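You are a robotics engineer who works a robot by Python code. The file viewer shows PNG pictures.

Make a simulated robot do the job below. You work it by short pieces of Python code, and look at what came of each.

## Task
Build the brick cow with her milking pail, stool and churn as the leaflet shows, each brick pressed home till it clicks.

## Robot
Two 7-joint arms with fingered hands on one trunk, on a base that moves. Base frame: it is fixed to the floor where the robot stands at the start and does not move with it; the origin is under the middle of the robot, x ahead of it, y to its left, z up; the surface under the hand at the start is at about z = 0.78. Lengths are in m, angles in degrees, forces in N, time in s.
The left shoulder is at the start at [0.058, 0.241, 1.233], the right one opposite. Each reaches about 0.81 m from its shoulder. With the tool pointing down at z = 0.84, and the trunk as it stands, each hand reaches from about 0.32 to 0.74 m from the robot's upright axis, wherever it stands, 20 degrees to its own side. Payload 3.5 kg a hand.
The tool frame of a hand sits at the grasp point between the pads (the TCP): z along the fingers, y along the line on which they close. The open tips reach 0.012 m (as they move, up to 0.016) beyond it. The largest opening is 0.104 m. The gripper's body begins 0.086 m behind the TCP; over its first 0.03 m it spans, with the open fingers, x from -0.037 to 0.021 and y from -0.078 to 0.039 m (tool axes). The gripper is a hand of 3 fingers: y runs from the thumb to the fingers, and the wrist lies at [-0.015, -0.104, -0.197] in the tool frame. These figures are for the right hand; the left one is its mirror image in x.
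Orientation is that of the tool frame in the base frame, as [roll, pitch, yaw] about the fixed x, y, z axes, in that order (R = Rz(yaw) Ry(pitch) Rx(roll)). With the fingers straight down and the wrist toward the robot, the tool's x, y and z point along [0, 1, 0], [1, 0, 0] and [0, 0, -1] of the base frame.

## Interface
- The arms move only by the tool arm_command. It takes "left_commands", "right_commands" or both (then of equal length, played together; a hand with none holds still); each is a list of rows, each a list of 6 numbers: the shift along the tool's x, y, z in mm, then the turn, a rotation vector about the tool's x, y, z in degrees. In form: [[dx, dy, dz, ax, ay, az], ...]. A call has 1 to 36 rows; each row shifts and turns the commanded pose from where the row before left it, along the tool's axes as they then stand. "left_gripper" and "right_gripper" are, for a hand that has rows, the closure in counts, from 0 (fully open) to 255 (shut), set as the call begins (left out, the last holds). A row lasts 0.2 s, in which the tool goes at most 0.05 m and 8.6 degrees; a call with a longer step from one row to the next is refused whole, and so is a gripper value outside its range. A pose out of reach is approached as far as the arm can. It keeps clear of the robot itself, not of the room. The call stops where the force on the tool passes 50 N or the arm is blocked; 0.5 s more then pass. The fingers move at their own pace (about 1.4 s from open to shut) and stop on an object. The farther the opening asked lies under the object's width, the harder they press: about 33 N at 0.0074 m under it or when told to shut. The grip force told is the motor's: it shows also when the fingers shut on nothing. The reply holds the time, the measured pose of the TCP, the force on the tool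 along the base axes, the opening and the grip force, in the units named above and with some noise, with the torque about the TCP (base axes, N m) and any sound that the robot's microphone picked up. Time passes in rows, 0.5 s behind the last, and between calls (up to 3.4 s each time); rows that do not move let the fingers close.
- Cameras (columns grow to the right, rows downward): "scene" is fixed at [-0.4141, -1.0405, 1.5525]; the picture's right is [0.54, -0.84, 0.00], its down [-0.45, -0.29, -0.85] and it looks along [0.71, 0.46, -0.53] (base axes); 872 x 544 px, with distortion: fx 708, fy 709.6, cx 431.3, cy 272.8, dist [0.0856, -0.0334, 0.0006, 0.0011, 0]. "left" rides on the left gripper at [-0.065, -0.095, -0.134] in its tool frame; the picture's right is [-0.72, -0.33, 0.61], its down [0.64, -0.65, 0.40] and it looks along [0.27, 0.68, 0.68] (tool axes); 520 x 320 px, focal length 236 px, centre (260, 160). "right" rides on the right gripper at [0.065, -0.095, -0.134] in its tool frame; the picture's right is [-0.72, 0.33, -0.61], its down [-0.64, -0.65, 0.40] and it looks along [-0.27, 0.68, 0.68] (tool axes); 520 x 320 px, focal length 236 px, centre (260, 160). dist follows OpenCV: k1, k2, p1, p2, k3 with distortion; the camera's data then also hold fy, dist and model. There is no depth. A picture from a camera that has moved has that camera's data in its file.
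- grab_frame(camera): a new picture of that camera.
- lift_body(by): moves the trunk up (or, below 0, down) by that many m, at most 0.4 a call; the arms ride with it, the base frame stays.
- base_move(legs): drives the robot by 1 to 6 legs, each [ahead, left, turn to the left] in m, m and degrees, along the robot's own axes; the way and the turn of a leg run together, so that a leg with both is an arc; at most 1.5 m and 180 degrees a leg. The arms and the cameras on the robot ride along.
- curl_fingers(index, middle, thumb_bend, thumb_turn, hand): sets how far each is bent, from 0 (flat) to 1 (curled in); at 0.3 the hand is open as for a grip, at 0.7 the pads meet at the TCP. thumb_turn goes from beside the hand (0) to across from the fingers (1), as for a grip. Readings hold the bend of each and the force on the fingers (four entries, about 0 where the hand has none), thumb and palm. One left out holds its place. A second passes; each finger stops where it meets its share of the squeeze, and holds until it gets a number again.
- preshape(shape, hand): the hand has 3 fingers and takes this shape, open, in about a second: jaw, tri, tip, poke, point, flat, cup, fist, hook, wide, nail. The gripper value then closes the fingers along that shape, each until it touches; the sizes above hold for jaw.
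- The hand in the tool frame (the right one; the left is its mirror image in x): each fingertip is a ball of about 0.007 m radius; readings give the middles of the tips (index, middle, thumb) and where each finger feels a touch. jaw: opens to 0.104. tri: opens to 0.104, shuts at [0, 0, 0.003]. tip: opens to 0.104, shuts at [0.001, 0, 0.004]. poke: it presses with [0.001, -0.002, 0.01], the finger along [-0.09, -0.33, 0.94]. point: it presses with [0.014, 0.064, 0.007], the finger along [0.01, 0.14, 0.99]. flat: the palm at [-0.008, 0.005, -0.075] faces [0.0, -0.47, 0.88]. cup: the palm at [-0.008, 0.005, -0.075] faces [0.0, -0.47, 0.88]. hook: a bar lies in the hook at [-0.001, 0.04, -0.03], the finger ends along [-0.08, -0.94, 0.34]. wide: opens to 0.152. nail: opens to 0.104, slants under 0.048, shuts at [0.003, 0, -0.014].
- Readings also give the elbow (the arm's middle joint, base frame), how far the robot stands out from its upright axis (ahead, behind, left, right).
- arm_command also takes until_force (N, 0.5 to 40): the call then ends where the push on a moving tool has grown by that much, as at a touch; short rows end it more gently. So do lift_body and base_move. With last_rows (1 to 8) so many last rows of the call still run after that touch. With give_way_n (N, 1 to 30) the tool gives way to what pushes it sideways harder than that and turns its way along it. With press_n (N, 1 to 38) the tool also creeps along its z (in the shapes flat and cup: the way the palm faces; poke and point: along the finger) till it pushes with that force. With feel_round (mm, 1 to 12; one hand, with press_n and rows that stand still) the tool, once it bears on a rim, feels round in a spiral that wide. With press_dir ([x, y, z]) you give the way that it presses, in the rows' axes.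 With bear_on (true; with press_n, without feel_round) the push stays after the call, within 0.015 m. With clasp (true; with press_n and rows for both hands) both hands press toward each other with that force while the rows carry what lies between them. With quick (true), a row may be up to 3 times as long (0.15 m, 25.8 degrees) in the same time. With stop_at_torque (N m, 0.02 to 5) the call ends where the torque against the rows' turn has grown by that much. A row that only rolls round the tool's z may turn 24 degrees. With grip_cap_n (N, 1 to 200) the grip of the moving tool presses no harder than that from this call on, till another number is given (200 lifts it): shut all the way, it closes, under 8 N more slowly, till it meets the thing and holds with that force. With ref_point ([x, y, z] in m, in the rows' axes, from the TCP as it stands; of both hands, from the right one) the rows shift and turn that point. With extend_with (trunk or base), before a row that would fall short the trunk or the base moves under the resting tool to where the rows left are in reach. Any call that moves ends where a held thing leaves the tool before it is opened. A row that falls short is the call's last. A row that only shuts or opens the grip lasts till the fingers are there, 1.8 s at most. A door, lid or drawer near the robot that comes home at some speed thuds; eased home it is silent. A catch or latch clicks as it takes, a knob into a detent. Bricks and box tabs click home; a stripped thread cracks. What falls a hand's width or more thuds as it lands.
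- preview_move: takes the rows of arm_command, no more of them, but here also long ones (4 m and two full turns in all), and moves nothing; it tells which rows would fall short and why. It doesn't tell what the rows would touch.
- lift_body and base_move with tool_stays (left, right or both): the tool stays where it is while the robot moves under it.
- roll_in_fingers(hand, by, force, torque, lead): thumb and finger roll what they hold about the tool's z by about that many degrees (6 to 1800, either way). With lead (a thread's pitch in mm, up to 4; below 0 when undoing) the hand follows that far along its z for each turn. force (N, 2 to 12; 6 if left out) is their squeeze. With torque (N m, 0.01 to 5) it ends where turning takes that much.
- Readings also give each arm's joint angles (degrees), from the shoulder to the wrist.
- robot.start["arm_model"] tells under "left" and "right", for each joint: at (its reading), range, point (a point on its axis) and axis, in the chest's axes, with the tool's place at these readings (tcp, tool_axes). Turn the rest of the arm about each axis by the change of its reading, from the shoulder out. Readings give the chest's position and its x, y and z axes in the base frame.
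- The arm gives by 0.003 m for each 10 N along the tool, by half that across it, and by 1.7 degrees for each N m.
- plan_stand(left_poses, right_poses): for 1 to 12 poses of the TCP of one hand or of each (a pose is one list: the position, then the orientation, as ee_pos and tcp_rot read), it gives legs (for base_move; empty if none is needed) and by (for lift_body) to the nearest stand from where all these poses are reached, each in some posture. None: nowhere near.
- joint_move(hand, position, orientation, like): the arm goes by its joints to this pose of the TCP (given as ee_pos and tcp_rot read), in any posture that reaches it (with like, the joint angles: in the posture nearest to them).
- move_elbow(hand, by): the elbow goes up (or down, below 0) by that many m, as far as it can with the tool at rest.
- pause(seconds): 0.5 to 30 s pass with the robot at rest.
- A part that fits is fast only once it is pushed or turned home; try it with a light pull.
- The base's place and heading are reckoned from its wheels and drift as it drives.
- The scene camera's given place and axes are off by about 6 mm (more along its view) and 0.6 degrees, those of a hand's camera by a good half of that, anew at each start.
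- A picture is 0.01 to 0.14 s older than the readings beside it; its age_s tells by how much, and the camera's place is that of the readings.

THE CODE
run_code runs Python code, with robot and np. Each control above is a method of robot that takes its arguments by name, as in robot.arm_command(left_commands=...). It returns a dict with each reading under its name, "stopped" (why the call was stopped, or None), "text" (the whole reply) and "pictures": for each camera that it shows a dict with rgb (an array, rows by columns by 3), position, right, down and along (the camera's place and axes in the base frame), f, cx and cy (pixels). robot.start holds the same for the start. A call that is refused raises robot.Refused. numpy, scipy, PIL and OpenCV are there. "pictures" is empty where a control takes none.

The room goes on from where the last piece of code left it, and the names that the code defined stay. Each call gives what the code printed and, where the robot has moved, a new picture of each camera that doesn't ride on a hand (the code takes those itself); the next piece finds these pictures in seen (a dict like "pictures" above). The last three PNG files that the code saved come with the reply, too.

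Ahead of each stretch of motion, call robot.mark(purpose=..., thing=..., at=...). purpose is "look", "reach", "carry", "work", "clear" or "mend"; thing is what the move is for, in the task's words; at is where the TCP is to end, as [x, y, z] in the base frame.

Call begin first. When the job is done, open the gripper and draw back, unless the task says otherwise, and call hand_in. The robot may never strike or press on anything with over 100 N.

Request:
begin()

```text
The code runs in /workdir/runs/start0.
clock: 0.0
left_ee_pos: [0.4715, 0.0185, 1.0178]
left_tcp_rot: [180.0, 0.0, 90.0]
left_contact_force: [-1.0, 0.2, 1.0]
left_wrist_torque: [0.03, 0.02, -0.04]
left_gripper_width: 0.1036
left_gripper_force: 0.0
left_shape: jaw
left_bend: [0.3, 0.3, 0.3, 0.97]
left_finger forces: [0.0, 0.0, 0.1, 0.0, 0.0, 0.1]
left_fingertips: [[-0.0055, 0.0575, 0.0028], [0.0114, 0.0591, 0.0046], [0.0, -0.0592, 0.002]]
left_joint angles: [39.6, -11.6, -33.7, 111.7, -12.7, -114.8, 28.3]
left_elbow: [0.2379, 0.1649, 1.0038]
right_ee_pos: [0.3849, -0.4149, 0.9763]
right_tcp_rot: [-180.0, -0.1, 89.9]
right_contact_force: [-0.4, 0.4, -0.6]
right_wrist_torque: [0.02, 0.02, 0.0]
right_gripper_width: 0.1033
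right_gripper_force: 0.0
right_shape: jaw
right_bend: [0.3, 0.3, 0.3, 0.97]
right_finger forces: [0.1, 0.0, 0.0, 0.1, 0.0, 0.0]
right_fingertips: [[0.0064, 0.0578, 0.0036], [-0.0112, 0.0589, 0.0038], [-0.0004, -0.0587, 0.0017]]
right_joint angles: [7.1, 114.9, -31.8, 129.6, 46.2, -25.9, 69.0]
right_elbow: [0.0798, -0.5215, 1.35]
trunk travel left (down, up): [-0.33, 0.424]
robot x, y, heading: [0.0011, -0.0011, 0.1]
stands out: [0.548, 0.24, 0.303, 0.593]
chest position: [0.0369, 0.0001, 1.2356]
chest axes: [[0.9945, 0.0, -0.1049], [0.0, 1.0, 0.0], [0.1049, 0.0, 0.9945]]
at 0 s; pictures: scene
```

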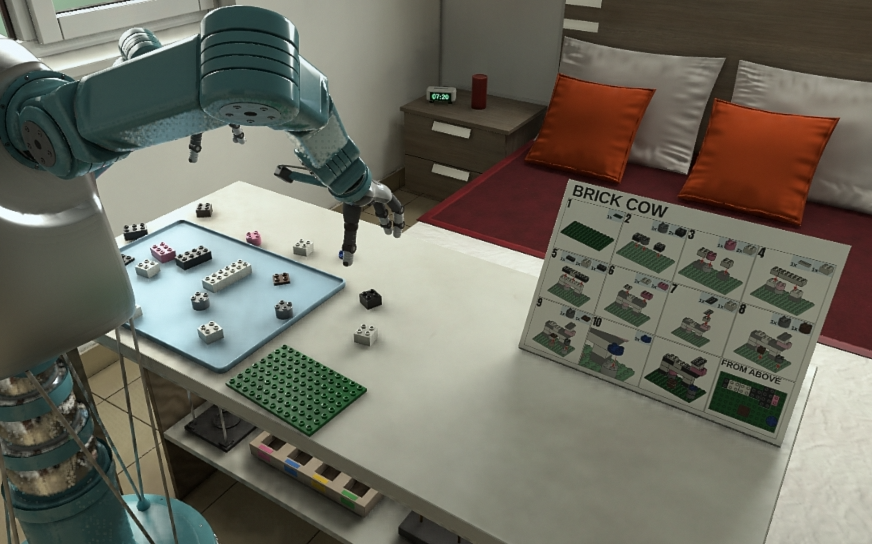

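```python
from PIL import Image
import cv2, json
print(robot.start.keys())
print({k:v for k,v in robot.start.items() if k not in('pictures','text')})
P={}
for c in ['scene','left','right']:
    r=robot.grab_frame(camera=c)
    print(r.keys())
    p=r['pictures'][c]
    P[c]=p
    print({k:v for k,v in p.items() if k!='rgb'})
im=P['scene']['rgb']
Image.fromarray(im[170:455,505:865]).resize((1440,1140),Image.LANCZOS).save('leaf.png')
Image.fromarray(P['left']['rgb']).resize((1040,640),Image.LANCZOS).save('l.png')
Image.fromarray(P['right']['rgb']).resize((1040,640),Image.LANCZOS).save('r.png')
```

```text
dict_keys(['stopped', 'text', 'clock', 'left_ee_pos', 'left_tcp_rot', 'left_contact_force', 'left_wrist_torque', 'left_gripper_width', 'left_gripper_force', 'left_shape', 'left_bend', 'left_finger forces', 'left_fingertips', 'left_joint angles', 'left_elbow', 'right_ee_pos', 'right_tcp_rot', 'right_contact_force', 'right_wrist_torque', 'right_gripper_width', 'right_gripper_force', 'right_shape', 'right_bend', 'right_finger forces', 'right_fingertips', 'right_joint angles', 'right_elbow', 'trunk travel left (down, up)', 'robot x, y, heading', 'stands out', 'chest position', 'chest axes', 'pictures', 'arm_model'])
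{'stopped': None, 'clock': 0.0, 'left_ee_pos': [0.4715, 0.0185, 1.0178], 'left_tcp_rot': [180.0, 0.0, 90.0], 'left_contact_force': [-1.0, 0.2, 1.0], 'left_wrist_torque': [0.03, 0.02, -0.04], 'left_gripper_width': 0.1036, 'left_gripper_force': 0.0, 'left_shape': 'jaw', 'left_bend': [0.3, 0.3, 0.3, 0.97], 'left_finger forces': [0.0, 0.0, 0.1, 0.0, 0.0, 0.1], 'left_fingertips': [[-0.0055, 0.0575, 0.0028], [0.0114, 0.0591, 0.0046], [0.0, -0.0592, 0.002]], 'left_joint angles': [39.6, -11.6, -33.7, 111.7, -12.7, -114.8, 28.3], 'left_elbow': [0.2379, 0.1649, 1.0038], 'right_ee_pos': [0.3849, -0.4149, 0.9763], 'right_tcp_rot': [-180.0, -0.1, 89.9], 'right_contact_force': [-0.4, 0.4, -0.6], 'right_wrist_torque': [0.02, 0.02, 0.0], 'right_gripper_width': 0.1033, 'right_gripper_force': 0.0, 'right_shape': 'jaw', 'right_bend': [0.3, 0.3, 0.3, 0.97], 'right_finger forces': [0.1, 0.0, 0.0, 0.1, 0.0, 0.0], 'right_fingertips': [[0.0064, 0.0578, 0.0036], [-0.0112, 0.0589, 0.0038], [-0.0004, -0.0587, 0.0017]], 'right_joint angles': [7.1, 114.9, -31.8, 129.6, 46.2, -25.9, 69.0], 'right_elbow': [0.0798, -0.5215, 1.35], 'trunk travel left (down, up)': [-0.33, 0.424], 'robot x, y, heading': [0.0011, -0.0011, 0.1], 'stands out': [0.548, 0.24, 0.303, 0.593], 'chest position': [0.0369, 0.0001, 1.2356], 'chest axes': [[0.9945, 0.0, -0.1049], [0.0, 1.0, 0.0], [0.1049, 0.0, 0.9945]], 'arm_model': {'left': {'at': [39.64, -11.57, -33.71, 111.72, -12.71, -114.8, 28.33], 'range': [[-66.0, 170.0], [-23.0, 147.0], [-147.0, 147.0], [2.0, 144.0], [-164.0, 164.0], [-115.0, 115.0], [-172.0, 172.0]], 'point': [[0.02, 0.1735, 0.0], [0.02, 0.2405, 0.0], [0.0766, 0.2224, -0.0683], [0.2249, 0.1644, -0.2098], [0.2741, 0.1149, -0.1475], [0.3305, 0.0333, 0.0138], [0.3681, 0.0333, -0.0264]], 'axis': [[0.0, -1.0, 0.0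], [0.77, 0.0, 0.638], [-0.625, 0.2006, 0.7544], [-0.5338, -0.815, -0.2256], [-0.2978, 0.4308, -0.8519], [-0.3466, -0.8803, -0.324], [-0.6825, -0.0003, 0.7309]], 'slides': [False, False, False, False, False, False, False], 'tcp': [0.4551, 0.0183, -0.1714], 'tool_axes': [[-0.0003, 1.0, 0.0001], [0.9944, 0.0003, 0.1052], [0.1052, 0.0002, -0.9944]]}, 'right': {'at': [7.09, 114.94, -31.83, 129.65, 46.19, -25.85, 68.98], 'range': [[-66.0, 170.0], [-23.0, 147.0], [-147.0, 147.0], [2.0, 144.0], [-164.0, 164.0], [-115.0, 115.0], [-172.0, 172.0]], 'point': [[0.02, -0.1735, 0.0], [0.02, -0.2405, 0.0], [0.0153, -0.3226, 0.0379], [0.0302, -0.5204, 0.1156], [0.1105, -0.5082, 0.0689], [0.2482, -0.4311, -0.0355], [0.2857, -0.4311, -0.0758]], 'axis': [[0.0, -1.0, 0.0], [-0.9924, 0.0, -0.1234], [-0.052, -0.9067, 0.4184], [0.4283, 0.3583, 0.8296], [0.7278, 0.4073, -0.5517], [0.683, -0.3582, 0.6366], [0.6819, 0.0002, -0.7314]], 'slides': [False, False, False, False, False, False, False], 'tcp': [0.3727, -0.416, -0.2208], 'tool_axes': [[-0.0006, 1.0, -0.0003], [0.9945, 0.0006, 0.1044], [0.1044, -0.0002, -0.9945]]}}}
dict_keys(['stopped', 'text', 'taken', 'pictures'])
{'position': array([-0.4141, -1.0405,  1.5525]), 'right': array([ 0.5381, -0.8429,  0.    ]), 'down': array([-0.448, -0.286, -0.847]), 'along': array([ 0.714 ,  0.4558, -0.5315]), 'f': 708.0, 'cx': 431.3, 'cy': 272.8, 'fy': 709.6, 'dist': array([ 0.0856, -0.0334,  0.0006,  0.0011,  0.    ]), 'model': 'radial', 'age_s': 0.055}
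dict_keys(['stopped', 'text', 'taken', 'pictures'])
{'position': array([ 0.3775, -0.047 ,  1.1509]), 'right': array([-0.3257, -0.7184, -0.6148]), 'down': array([-0.6536,  0.6409, -0.4025]), 'along': array([ 0.6831,  0.2707, -0.6783]), 'f': 236.3, 'cx': 260.0, 'cy': 160.0, 'age_s': 0.031}
dict_keys(['stopped', 'text', 'taken', 'pictures'])
{'position': array([ 0.2907, -0.3506,  1.1112]), 'right': array([ 0.3263, -0.7191,  0.6135]), 'down': array([-0.6515, -0.6413, -0.4053]), 'along': array([ 0.6848, -0.2675, -0.6778]), 'f': 236.3, 'cx': 260.0, 'cy': 160.0, 'age_s': 0.044}
at 0 s; pictures: leaf.png, l.png, r.png
```

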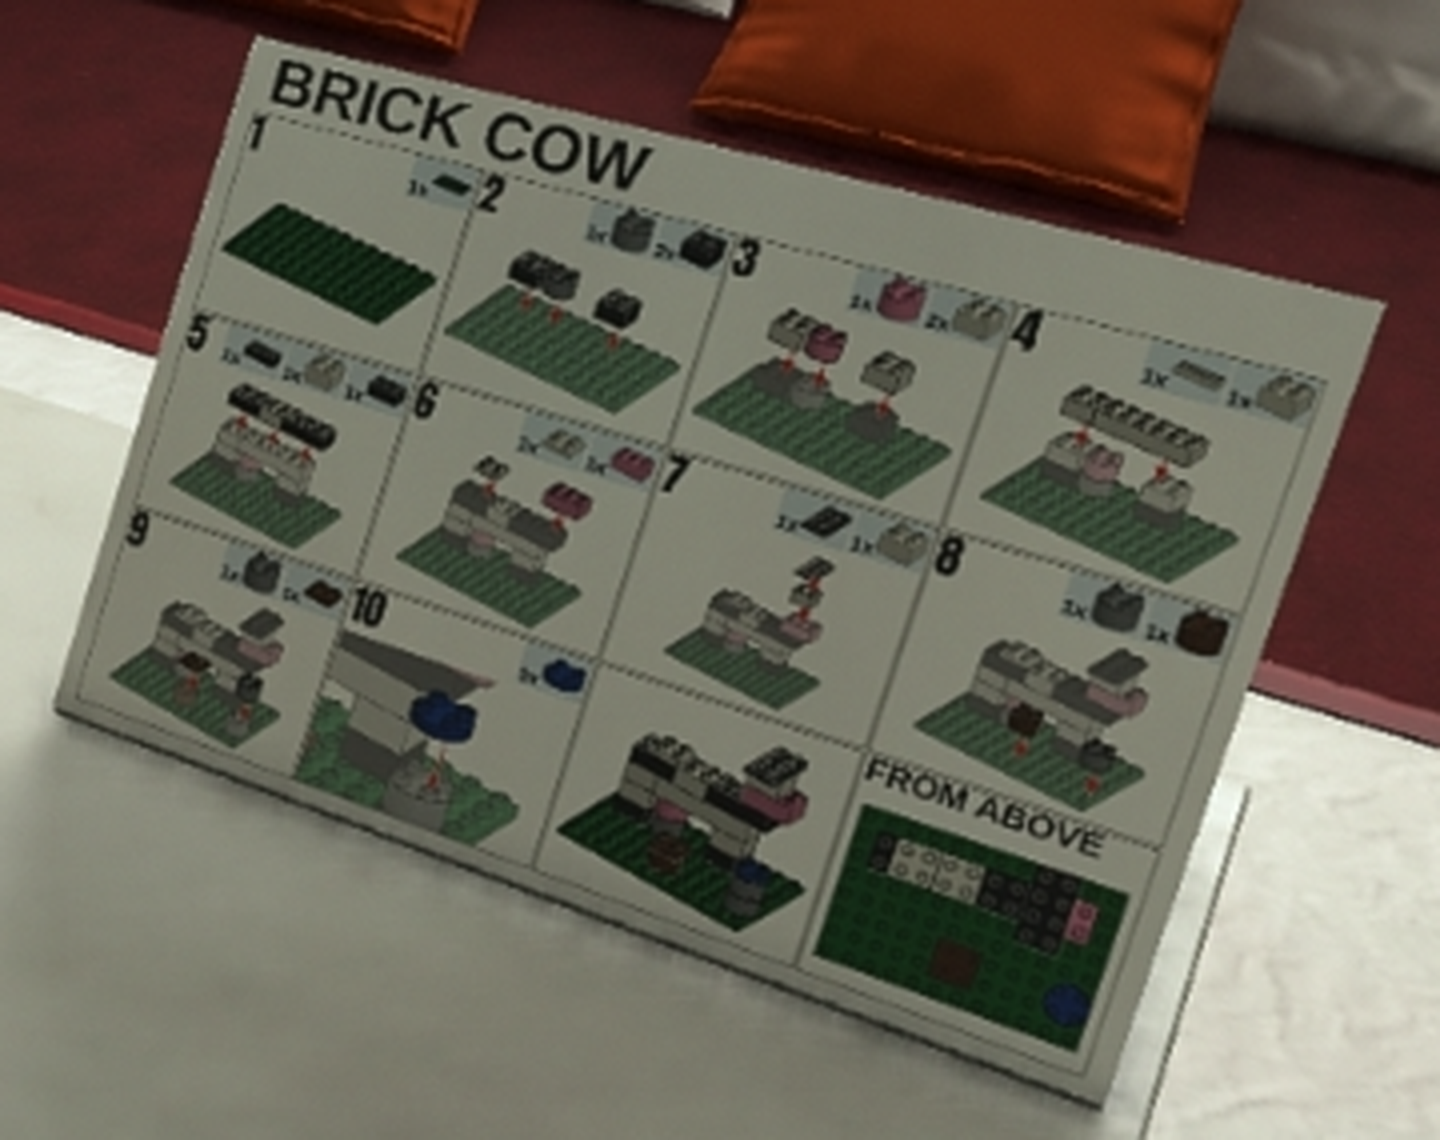

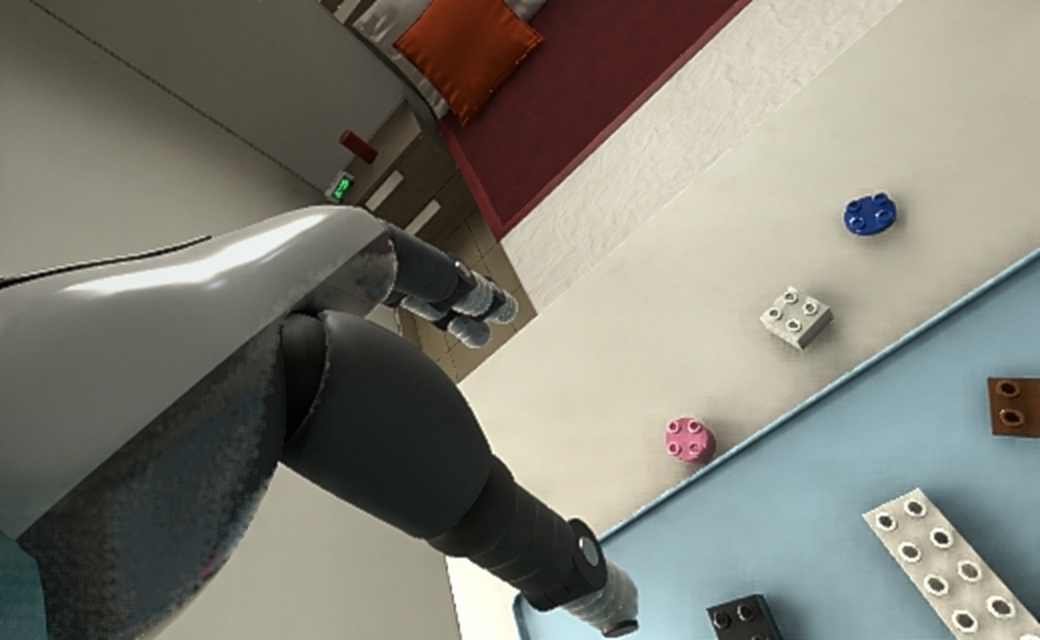

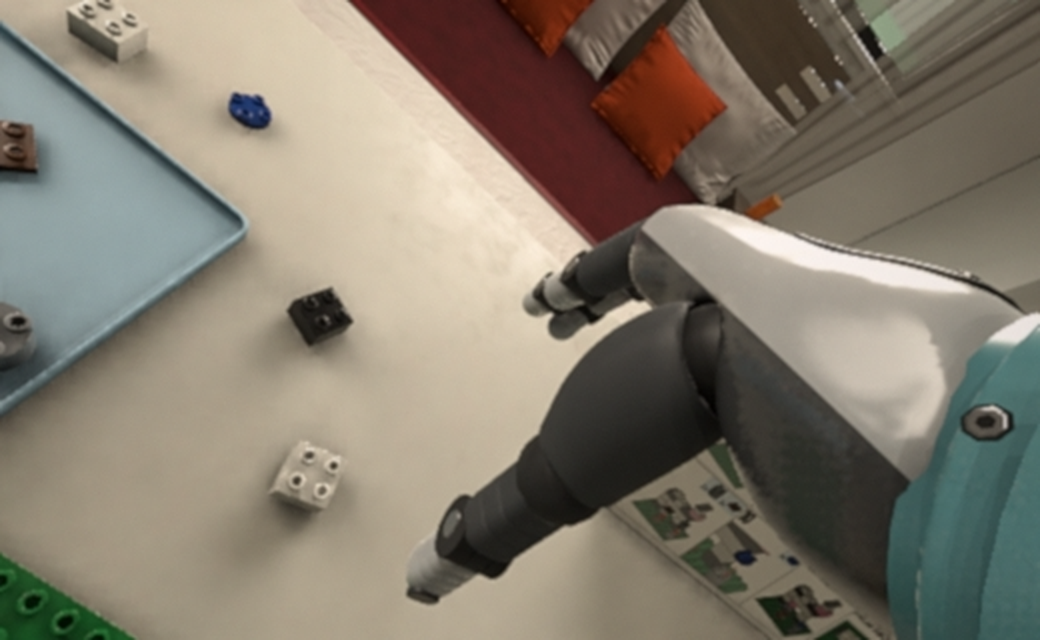

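```python
def grab(c,n=1):
    acc=None
    for i in range(n):
        p=robot.grab_frame(camera=c)['pictures'][c]
        acc=p['rgb'].astype(np.float32) if acc is None else acc+p['rgb']
    q=dict(p); q['rgb']=acc/n
    return q
S0=grab('scene',16)
a=grab('scene'); b=grab('scene'); print(np.abs(a['rgb']-b['rgb']).mean())
def save(im,name,scale=1,gain=1.0,gamma=1.0):
    im=np.clip(im*gain,0,255)
    if gamma!=1: im=255*(im/255)**gamma
    im=im.astype(np.float32)
    if scale!=1: im=cv2.resize(im,None,fx=scale,fy=scale,interpolation=cv2.INTER_CUBIC)
    Image.fromarray(np.clip(im,0,255).astype(np.uint8)).save(name)
src=np.float32([[505+259/4,170+37/4],[505+1386/4,170+303/4],[505+1101/4,170+1105/4],[505+55/4,170+711/4]])-0.5
W,H=1680,1200
M=cv2.getPerspectiveTransform(src,np.float32([[0,0],[W,0],[W,H],[0,H]]))
L=cv2.warpPerspective(S0['rgb'],M,(W,H),flags=cv2.INTER_LANCZOS4)
save(L,'leaf.png',gain=1.7)
save(S0['rgb'][180:450,100:420],'tab.png',scale=4.5,gain=1.2)
```

```text
0.8002233
at 0 s; pictures: leaf.png, tab.png
```

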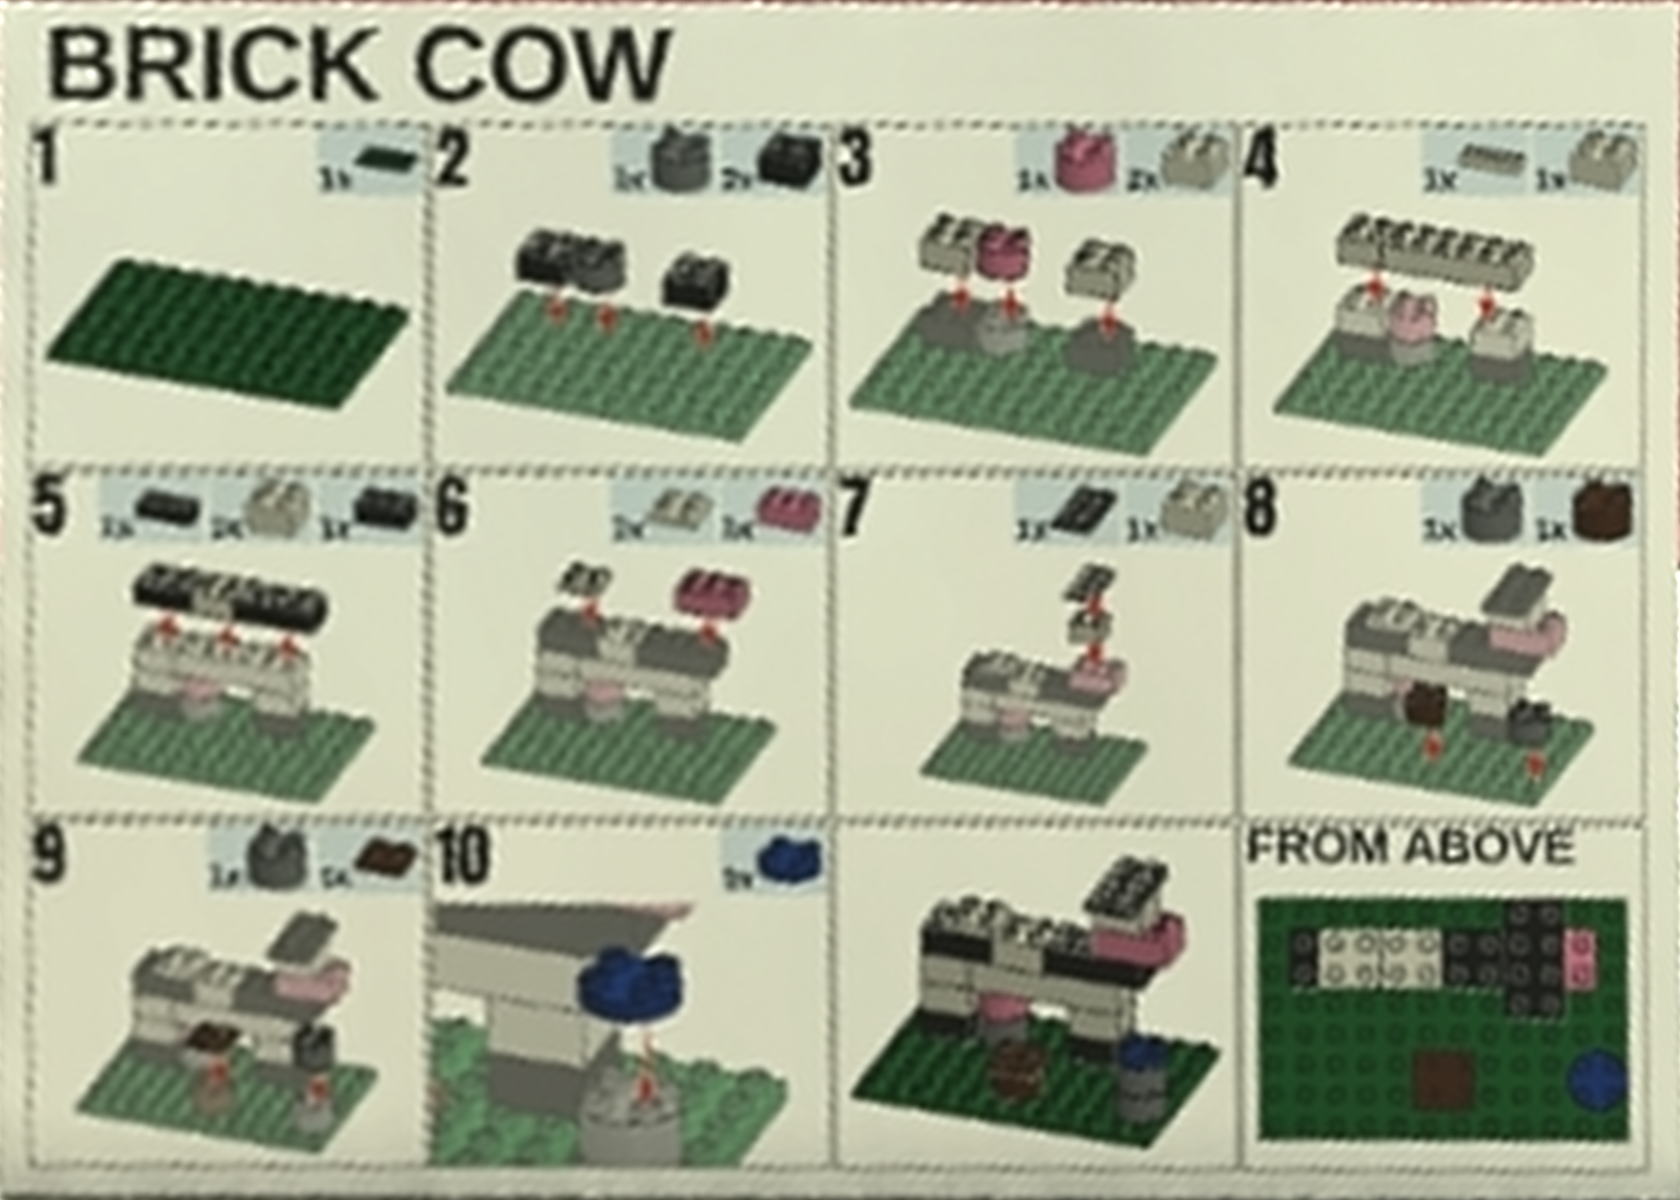

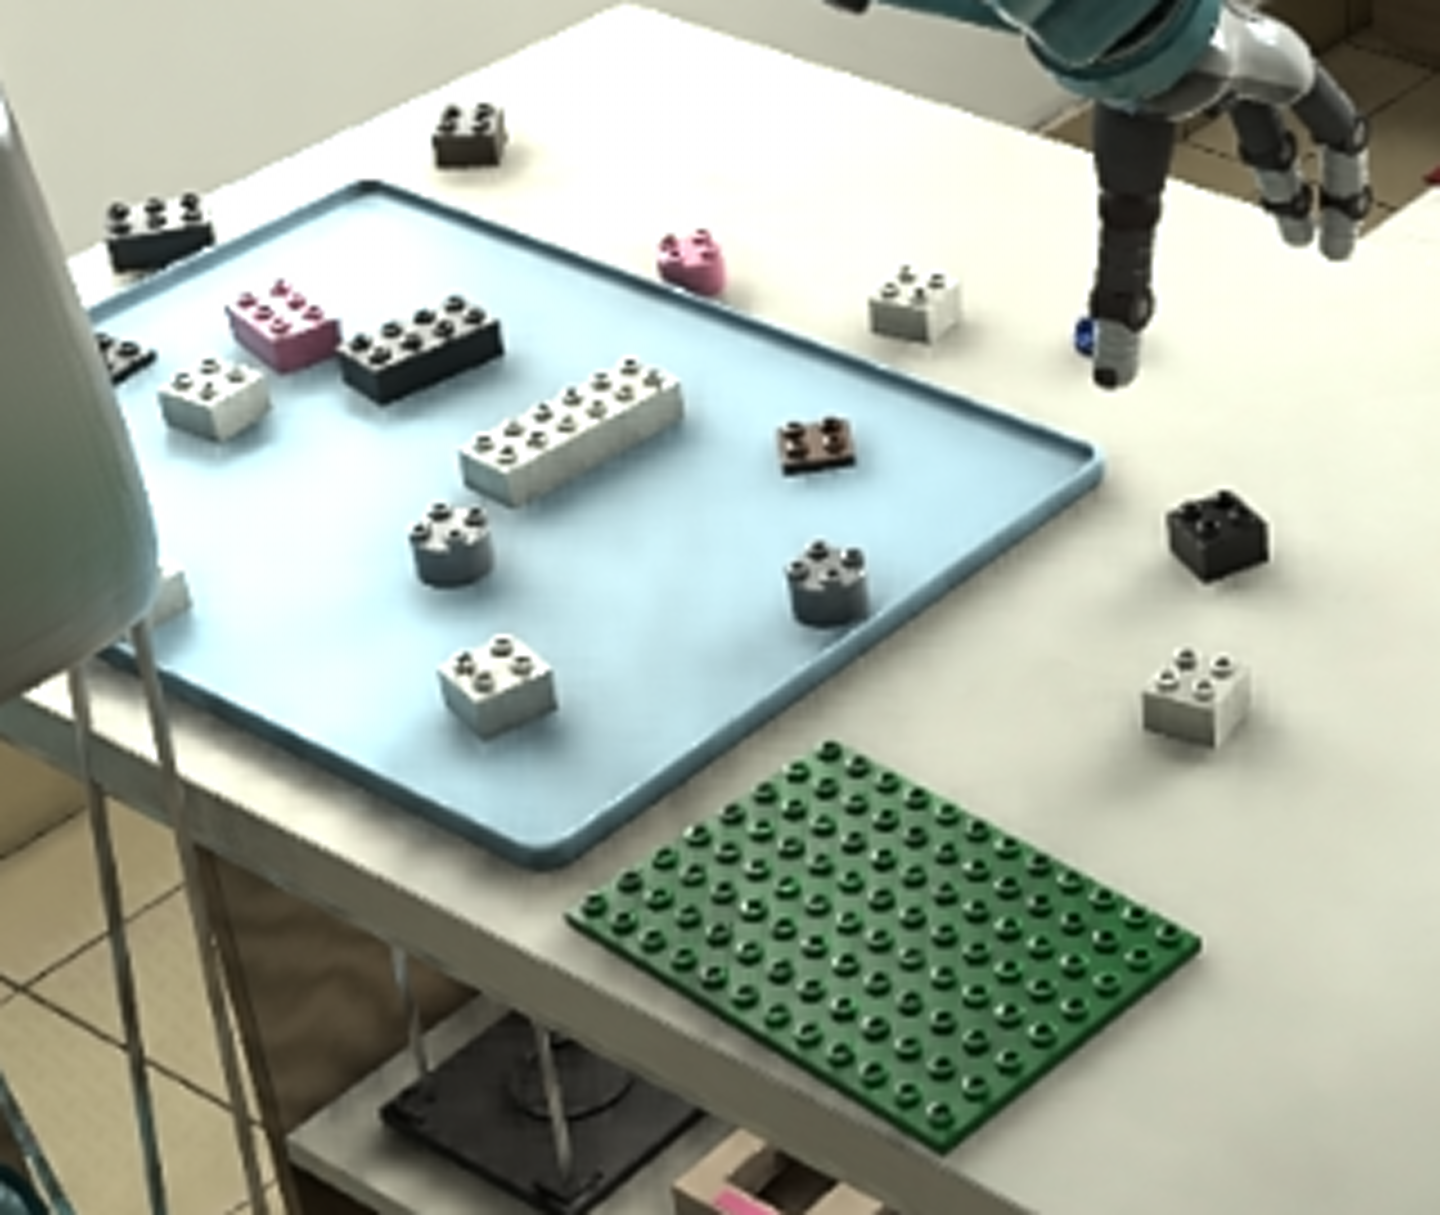

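```python
k=2
M2=np.diag([k,k,1])@M
L2=cv2.warpPerspective(S0['rgb'],M2,(W*k,H*k),flags=cv2.INTER_LANCZOS4)
save(L2[240:940,860:3300],'a.png',gain=1.7,scale=0.8)
save(L2[940:1650,60:2480],'b.png',gain=1.7,scale=0.8)
save(L2[1640:2340,1660:3300],'c.png',gain=2.0,gamma=0.8)
```

```text
at 0 s; pictures: a.png, b.png, c.png
```

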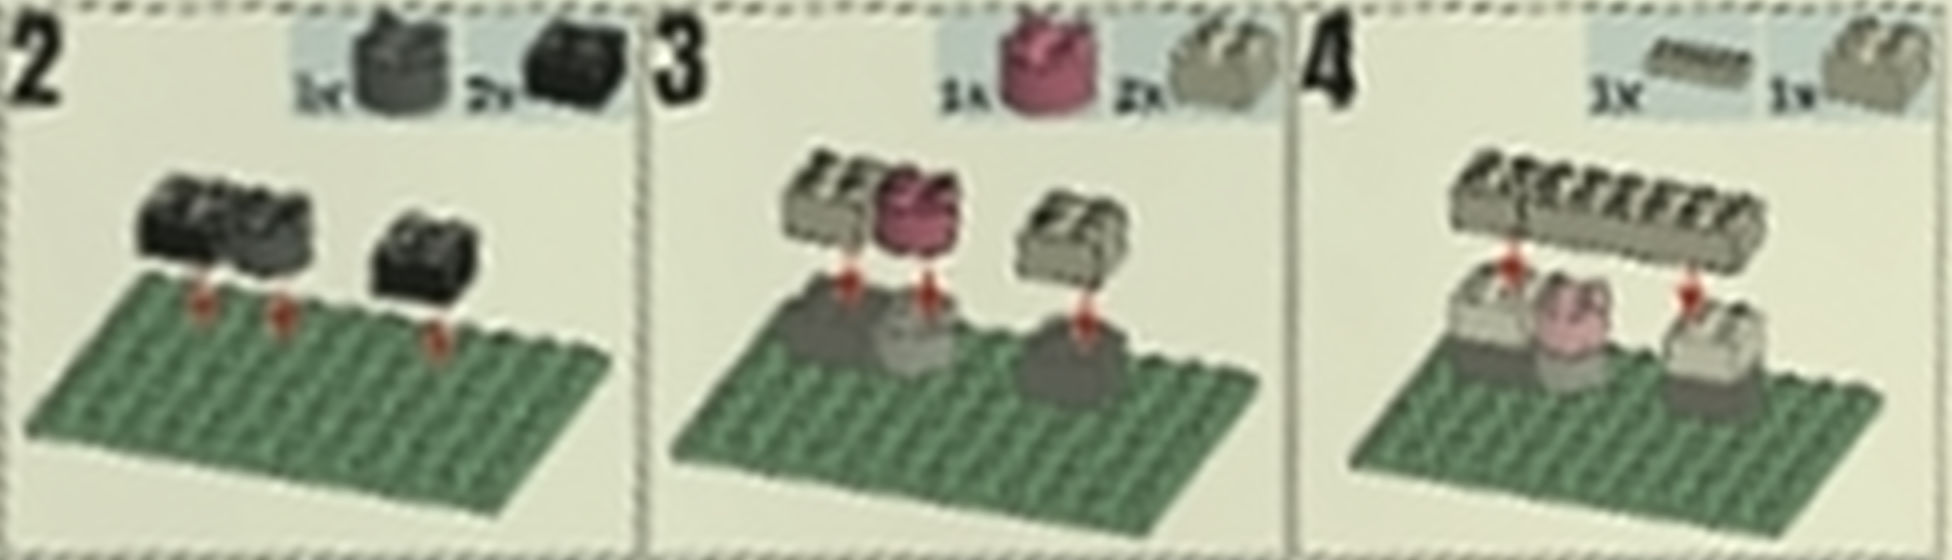

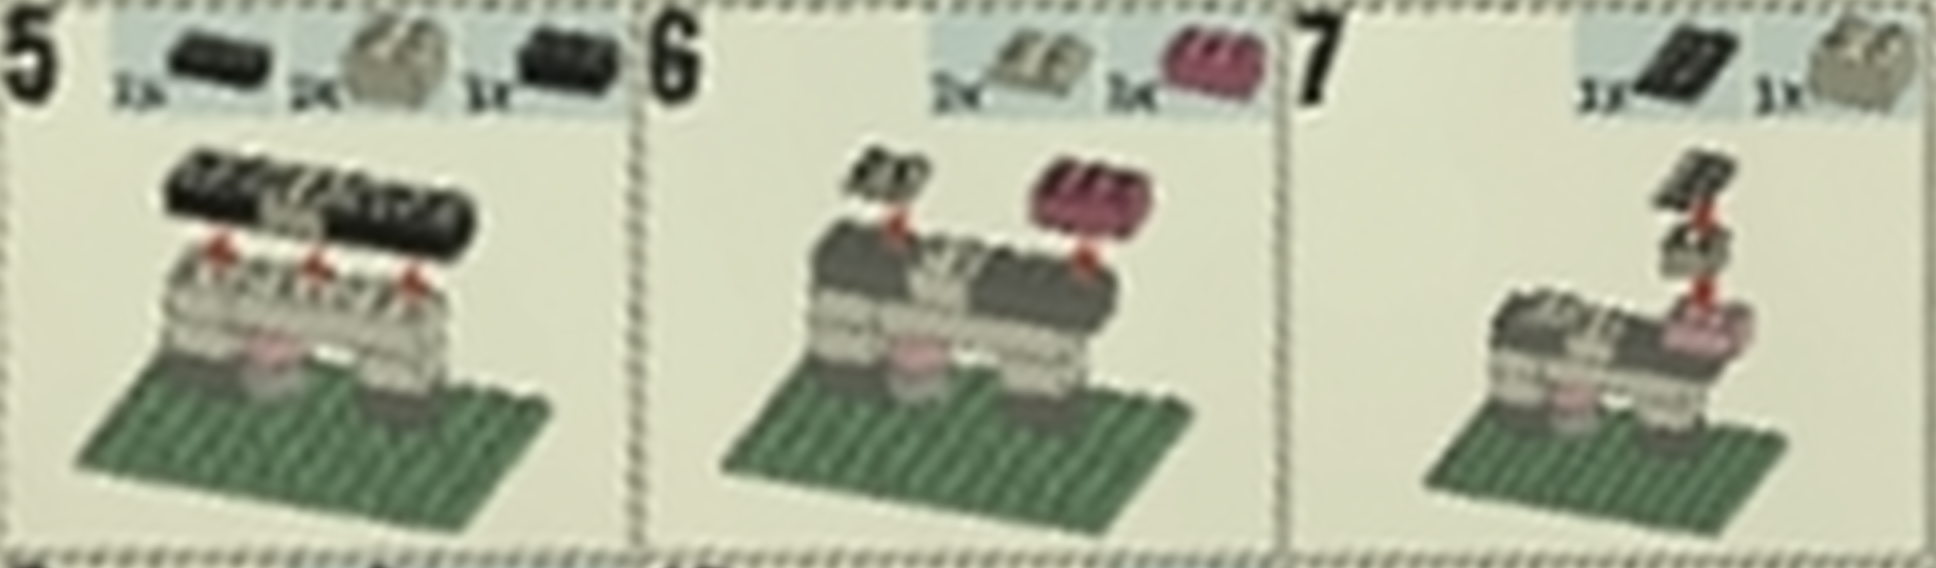

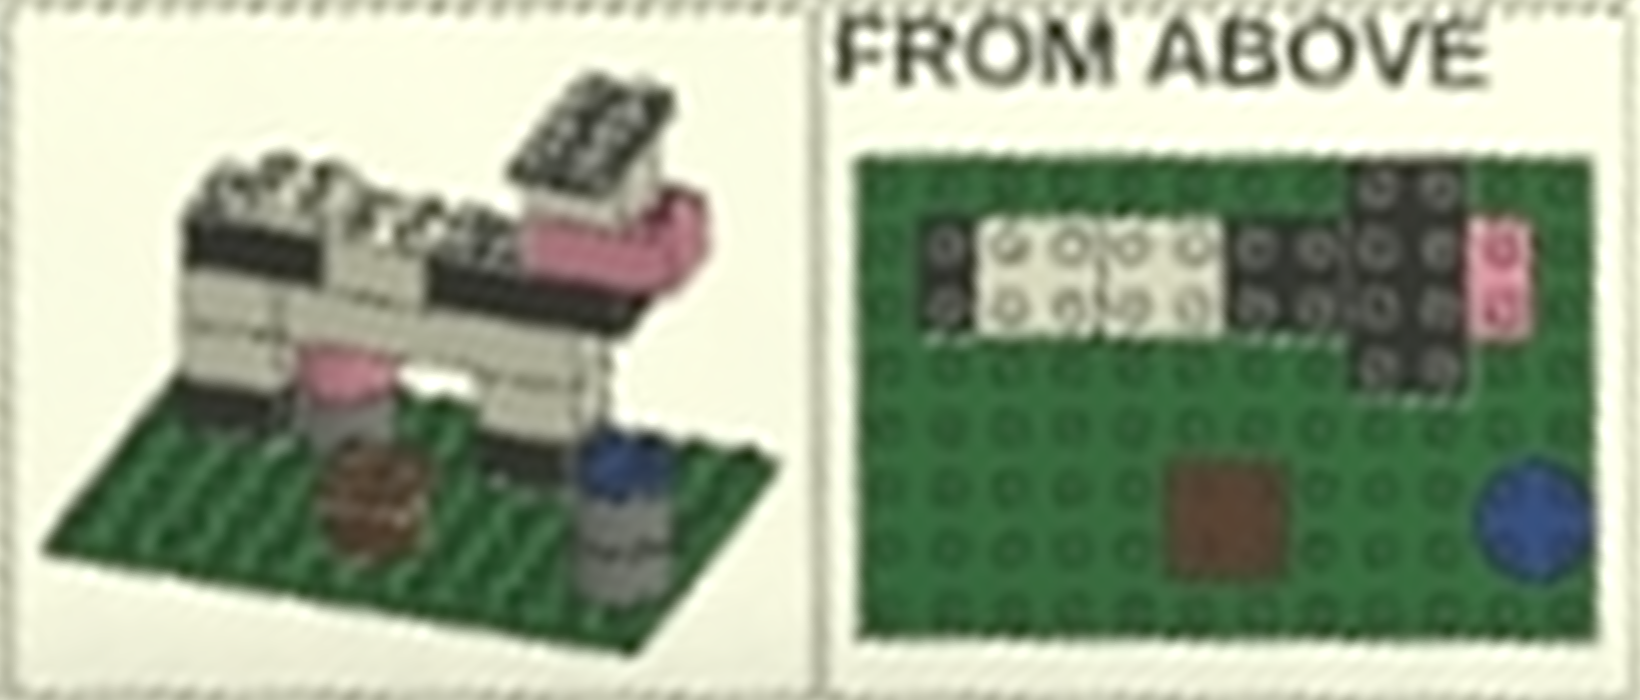

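```python
from scipy.spatial.transform import Rotation as Rot
from scipy.optimize import least_squares
np.set_printoptions(precision=4,suppress=True,linewidth=160)
def camR(p): return np.array([p['right'],p['down'],p['along']],float)
def proj(p,X):
    X=np.atleast_2d(np.asarray(X,float))
    c=(X-p['position'])@camR(p).T
    x=c[:,0]/c[:,2]; y=c[:,1]/c[:,2]
    if 'dist' in p:
        k1,k2,p1,p2,k3=p['dist']; r2=x*x+y*y; g=1+k1*r2+k2*r2*r2+k3*r2**3
        x,y=x*g+2*p1*x*y+p2*(r2+2*x*x), y*g+p1*(r2+2*y*y)+2*p2*x*y
    return np.stack([p['cx']+p['f']*x,p['cy']+p.get('fy',p['f'])*y],1)
def ray(p,uv):
    uv=np.atleast_2d(np.asarray(uv,float))
    K=np.array([[p['f'],0,p['cx']],[0,p.get('fy',p['f']),p['cy']],[0,0,1]])
    n=cv2.undistortPoints(uv.reshape(-1,1,2),K,np.array(p.get('dist',np.zeros(5)),float)).reshape(-1,2)
    d=np.c_[n,np.ones(len(n))]@camR(p)
    return d/np.linalg.norm(d,axis=1)[:,None]
def unproj(p,uv,z):
    d=ray(p,uv); t=(z-p['position'][2])/d[:,2]
    return p['position']+d*t[:,None]
def ortho(p,z,x0,x1,y0,y1,res):
    # top view: up = +x, right = -y
    xs=np.arange(x1,x0,-res); ys=np.arange(y1,y0,-res)
    Y,X=np.meshgrid(ys,xs)
    Q=np.stack([X.ravel(),Y.ravel(),np.full(X.size,z)],1)
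    uv=proj(p,Q).astype(np.float32)
    uv[((Q-p['position'])@p['along'])<0.01]=-10
    return cv2.remap(p['rgb'].astype(np.float32),uv[:,0].reshape(X.shape),uv[:,1].reshape(X.shape),cv2.INTER_CUBIC)
def t2s(u,v): return [100+(u+.5)/4.5-.5,180+(v+.5)/4.5-.5]
c=[t2s(568,915),t2s(832,735),t2s(1201,940),t2s(945,1147)]
C=unproj(S0,c,0.783); print(C, np.linalg.norm(C-np.roll(C,1,0),axis=1))
O=ortho(S0,0.80,0.15,0.8,-0.5,0.5,0.0006)
O=np.ascontiguousarray(np.clip(O,0,255))
for x in np.arange(0.2,0.8,0.1):
    v=int((0.8-x)/0.0006); cv2.line(O,(0,v),(O.shape[1],v),(255,0,0),1); 
for y in np.arange(-0.4,0.5,0.1):
    u=int((0.5-y)/0.0006); cv2.line(O,(u,0),(u,O.shape[0]),(255,0,0),1)
save(O,'o.png')
```

```text
[[ 0.1558 -0.2795  0.783 ]
 [ 0.2852 -0.2874  0.783 ]
 [ 0.2667 -0.4813  0.783 ]
 [ 0.1399 -0.4712  0.783 ]] [0.1923 0.1297 0.1948 0.1272]
at 0 s; pictures: o.png
```

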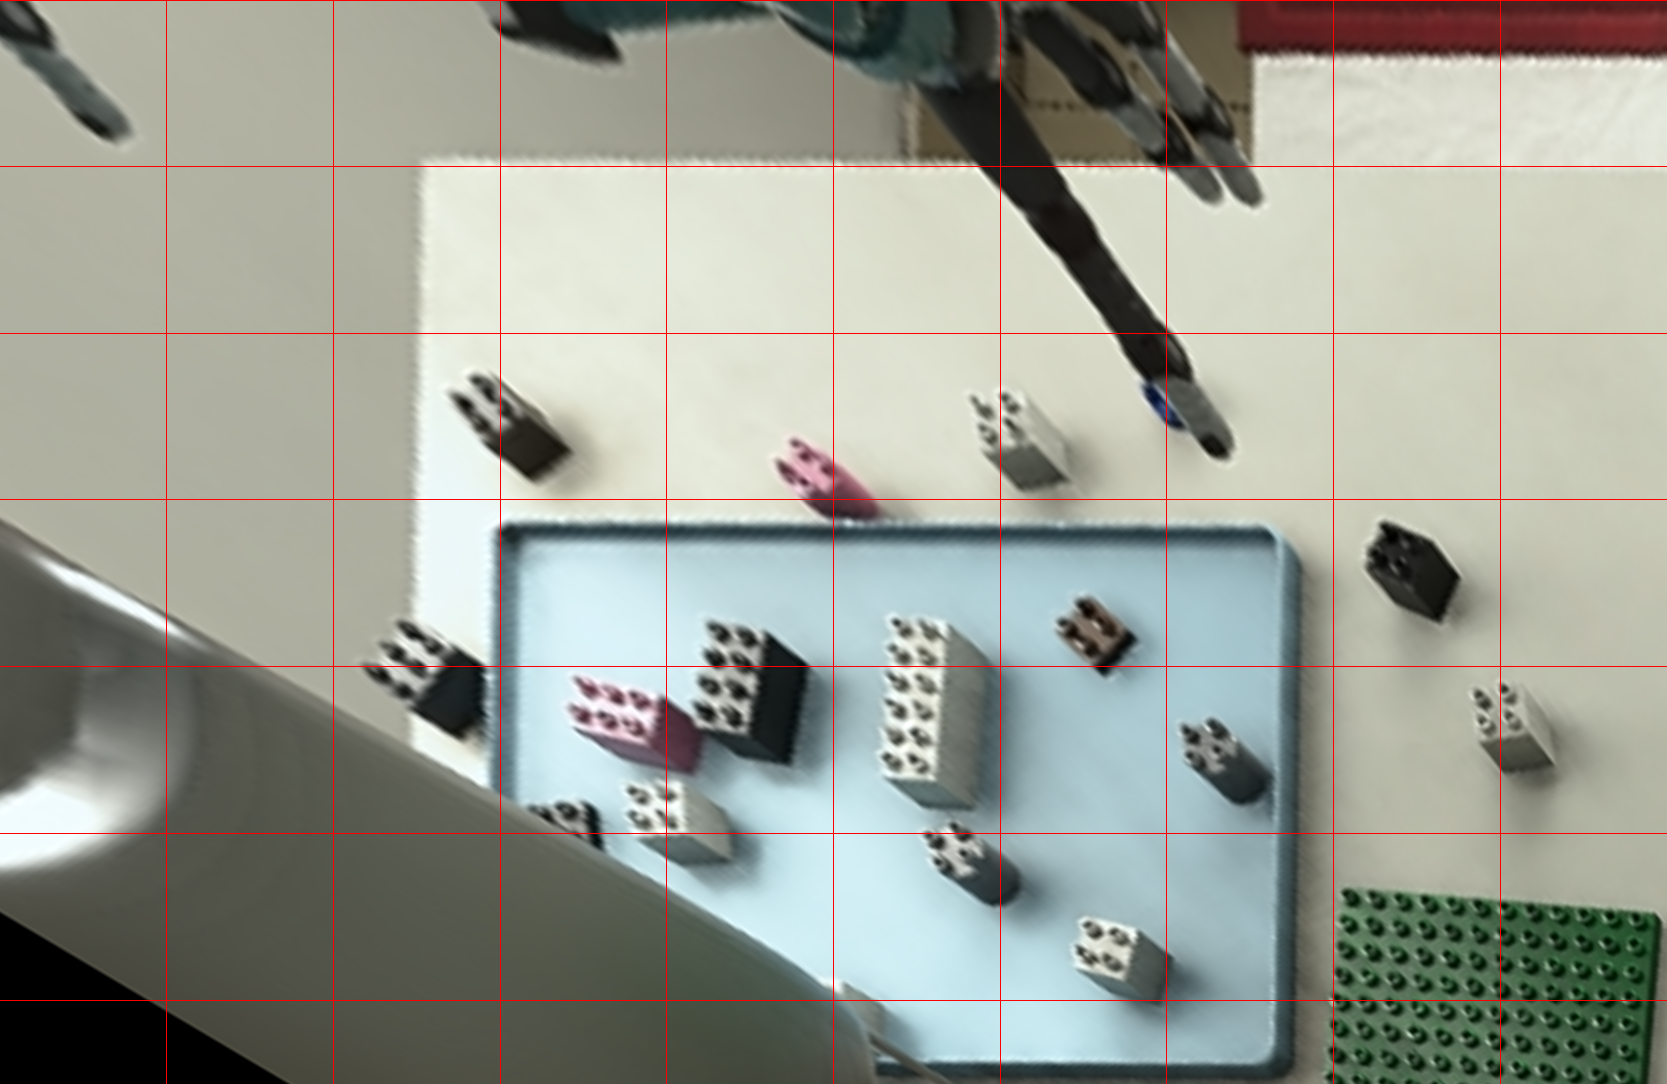

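```python
import time
AM=robot.start['arm_model']
def fk(hand,q,full=False):
    m=AM[hand]; R=np.eye(3); t=np.zeros(3); pts=[]; axs=[]
    for i in range(7):
        a=np.array(m['axis'][i]); a=a/np.linalg.norm(a); p=np.array(m['point'][i])
        pts.append(R@p+t); axs.append(R@a)
        th=np.radians(q[i]-m['at'][i]); K=np.array([[0,-a[2],a[1]],[a[2],0,-a[0]],[-a[1],a[0],0]])
        Ri=np.eye(3)+np.sin(th)*K+(1-np.cos(th))*K@K
        t=t+R@(p-Ri@p); R=R@Ri
    T=R@np.array(m['tcp'])+t; Rt=R@np.array(m['tool_axes']).T
    if full: return T,Rt,np.array(pts),np.array(axs)
    return T,Rt
CH_P=np.array(robot.start['chest position']); CH_R=np.array(robot.start['chest axes']).T
def Rz(d): return Rot.from_euler('z',d,degrees=True).as_matrix()
def Rdown(psi): return Rot.from_euler('xyz',[180,0,90+psi],degrees=True).as_matrix()   # psi: heading of tool y
def ik(hand,T,R,q0,iters=60):
    rng=np.array(AM[hand]['range']); q=np.array(q0,float); mid=rng.mean(1); hw=(rng[:,1]-rng[:,0])/2
    for it in range(iters):
        t,r,pts,axs=fk(hand,q,True)
        e=np.r_[T-t,0.2*Rot.from_matrix(R@r.T).as_rotvec()]
        J=np.vstack([np.cross(axs,t-pts).T,0.2*axs.T])
        Jp=J.T@np.linalg.inv(J@J.T+1e-4*np.eye(6))
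        g=-((q-mid)/hw)**5*0.3
        dq=Jp@e+(np.eye(7)-Jp@J)@g*(1 if it<iters-10 else 0)
        s=np.abs(dq).max()
        if s>0.3: dq*=0.3/s
        q=np.clip(q+np.degrees(dq),rng[:,0],rng[:,1])
    t,r,pts,axs=fk(hand,q,True)
    err=np.linalg.norm(np.r_[T-t,0.2*Rot.from_matrix(R@r.T).as_rotvec()])
    return q,err,np.minimum(q-rng[:,0],rng[:,1]-q).min(),pts
t,r=fk('right',robot.start['right_joint angles']); print(CH_P+CH_R@t)
def rel(stand,xyz,psi):
    bx,by,th=stand
    p=Rz(-th)@(np.array(xyz)-[bx,by,0]); return list(p)+[180,0,90+psi-th]
t0=time.time()
r=robot.plan_stand(right_poses=[[0.25,-0.32,0.80,180,0,85],[0.25,-0.45,0.92,180,0,85]]); print(r, time.time()-t0)
r=robot.plan_stand(right_poses=[[0.25,-0.32,0.80,180,0,85],[0.25,-0.45,0.92,180,0,85],[0.55,0.2,0.80,180,0,125],[0.40,0.25,0.80,180,0,125],[0.2,0.0,0.8,180,0,130],[0.57,-0.2,0.8,180,0,90],[0.2,0.15,0.8,180,0,150]]); print(r, time.time()-t0)
```

```text
[ 0.3847 -0.4162  0.977 ]
{'stopped': None, 'text': 'legs: []\nby: 0.0', 'legs': [], 'by': 0.0, 'pictures': {}} 0.20570850372314453
{'stopped': None, 'text': 'legs: [[-0.075, 0.15, 0.0], [0.0, 0.0, 30.0]]\nby: 0.0', 'legs': [[-0.075, 0.15, 0.0], [0.0, 0.0, 30.0]], 'by': 0.0, 'pictures': {}} 0.42427921295166016
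at 0 s; pictures: scene
```

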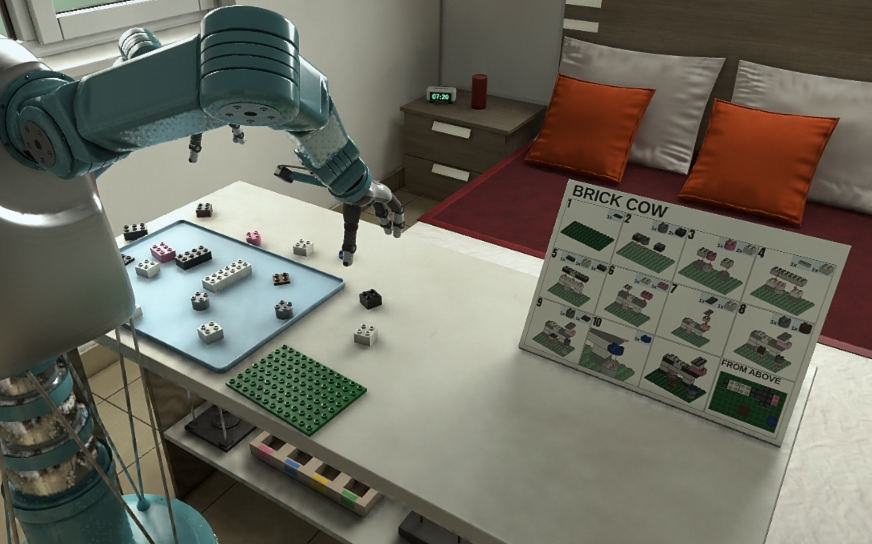

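```python
qR0=robot.start['right_joint angles']
def feas(hand,p,psi,q0,chp=CH_P,chR=CH_R):
    T=chR.T@(np.array(p)-chp); R=chR.T@Rdown(psi)
    q,err,m,pts=ik(hand,T,R,q0,40)
    W=(chR@pts.T).T+chp
    return q,err,m,W
t0=time.time()
psis=[-60,-30,0,30,60,90,120]
print('psi',psis)
for x in [0.7,0.6,0.5,0.4,0.3,0.2,0.1]:
    line=f'{x:.1f} '
    for y in [0.3,0.2,0.1,0,-0.1,-0.2,-0.3,-0.4,-0.5,-0.6]:
        s=''
        for psi in psis:
            q,err,m,W=feas('right',[x,y,0.80],psi,qR0)
            near=np.hypot(W[5,0],W[5,1])<0.24
            s+='.' if err>0.002 else ('b' if near else ('#' if m>8 else '+'))
        line+=s+' '
    print(line)
print(time.time()-t0)
```

```text
psi [-60, -30, 0, 30, 60, 90, 120]
0.7 ....... ....... ....... ....... ....... ....... ....... ....... ....... ....... 
0.6 ....... ....... ....... .+..... ##..... ##..... ##..... ##..... ##..... ....... 
0.5 ....... ....... ..##... +###... ####... ####... ####... ###.... ###.... ##..... 
0.4 ....... ...+##. .+###.. +####.. #####.. #####.. ####... ####... ###.... ##..... 
0.3 ....... ...#### .+bb##. +bbb##. bbb##.. #####.. ####... #####+. ####+.. ####... 
0.2 ....... ...bbb# .bbbbb# bbbbbb. bbbb+#. bbb++.. +++##+. ++#+### ##+#### ######. 
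0.1 ....... ...bbbb .bbbbbb bbbbbbb bbbbbb. bbb+++. b+++##. ++#.### +#+#### +++#### 
17.83998465538025
at 0 s; pictures: none, as the robot has not moved
```

```python
def fkb(hand,Q):
    m=AM[hand]; N=len(Q); R=np.tile(np.eye(3),(N,1,1)); t=np.zeros((N,3)); pts=[]; axs=[]
    for i in range(7):
        a=np.array(m['axis'][i]); a=a/np.linalg.norm(a); p=np.array(m['point'][i])
        pts.append(R@p+t); axs.append(R@a)
        th=np.radians(Q[:,i]-m['at'][i])[:,None,None]; K=np.array([[0,-a[2],a[1]],[a[2],0,-a[0]],[-a[1],a[0],0]])
        Ri=np.eye(3)+np.sin(th)*K+(1-np.cos(th))*(K@K)
        t=t+np.einsum('nij,nj->ni',R,p-Ri@p); R=R@Ri
    return R@np.array(m['tcp'])+t, R@np.array(m['tool_axes']).T, np.stack(pts,1), np.stack(axs,1)
def ikb(hand,T,R,q0,iters=50):
    rng=np.array(AM[hand]['range']); Q=np.tile(np.array(q0,float),(len(T),1)); mid=rng.mean(1); hw=(rng[:,1]-rng[:,0])/2
    for it in range(iters+1):
        t,r,pts,axs=fkb(hand,Q)
        e=np.c_[T-t,0.2*Rot.from_matrix(R@r.transpose(0,2,1)).as_rotvec()]
        if it==iters: break
        J=np.concatenate([np.cross(axs,t[:,None]-pts),0.2*axs],2).transpose(0,2,1)
        Jp=J.transpose(0,2,1)@np.linalg.inv(J@J.transpose(0,2,1)+1e-4*np.eye(6))
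        g=-((Q-mid)/hw)**5*0.3*(it<iters-10)
        dq=np.einsum('nij,nj->ni',Jp,e)+np.einsum('nij,nj->ni',np.eye(7)-Jp@J,g)
        s=np.abs(dq).max(1,keepdims=True); dq*=np.minimum(1,0.3/(s+1e-9))
        Q=np.clip(Q+np.degrees(dq),rng[:,0],rng[:,1])
    return Q,np.linalg.norm(e,axis=1),np.minimum(Q-rng[:,0],rng[:,1]-Q).min(1),pts
gx=np.arange(-0.15,0.76,0.03); gy=np.arange(-0.84,0.37,0.03); gp=np.arange(-75,136,15)
G=np.stack(np.meshgrid(gx,gy,gp,indexing='ij'),-1).reshape(-1,3)
def table(z,chp=CH_P,chR=CH_R):
    T=(np.c_[G[:,:2],np.full(len(G),z)]-chp)@chR
    R=chR.T@Rot.from_euler('xyz',np.c_[np.full(len(G),180),np.zeros(len(G)),90+G[:,2]],degrees=True).as_matrix()
    Q,err,m,pts=ikb('right',T,R,qR0,45)
    W=pts@chR.T+chp
    rad=np.hypot(W[:,5,0],W[:,5,1])
    sc=np.where(err<0.002,np.minimum(m,(rad-0.21)*300),-err*1000)
    return np.clip(sc,-50,30).reshape(len(gx),len(gy),len(gp))
t0=time.time(); T80=table(0.795); T90=table(0.90); print(time.time()-t0)
from scipy.interpolate import RegularGridInterpolator as RGI
I80=RGI((gx,gy,gp),T80,bounds_error=False,fill_value=-50); I90=RGI((gx,gy,gp),T90,bounds_error=False,fill_value=-50)
```

```text
20.318395853042603
at 0 s; pictures: none, as the robot has not moved
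```

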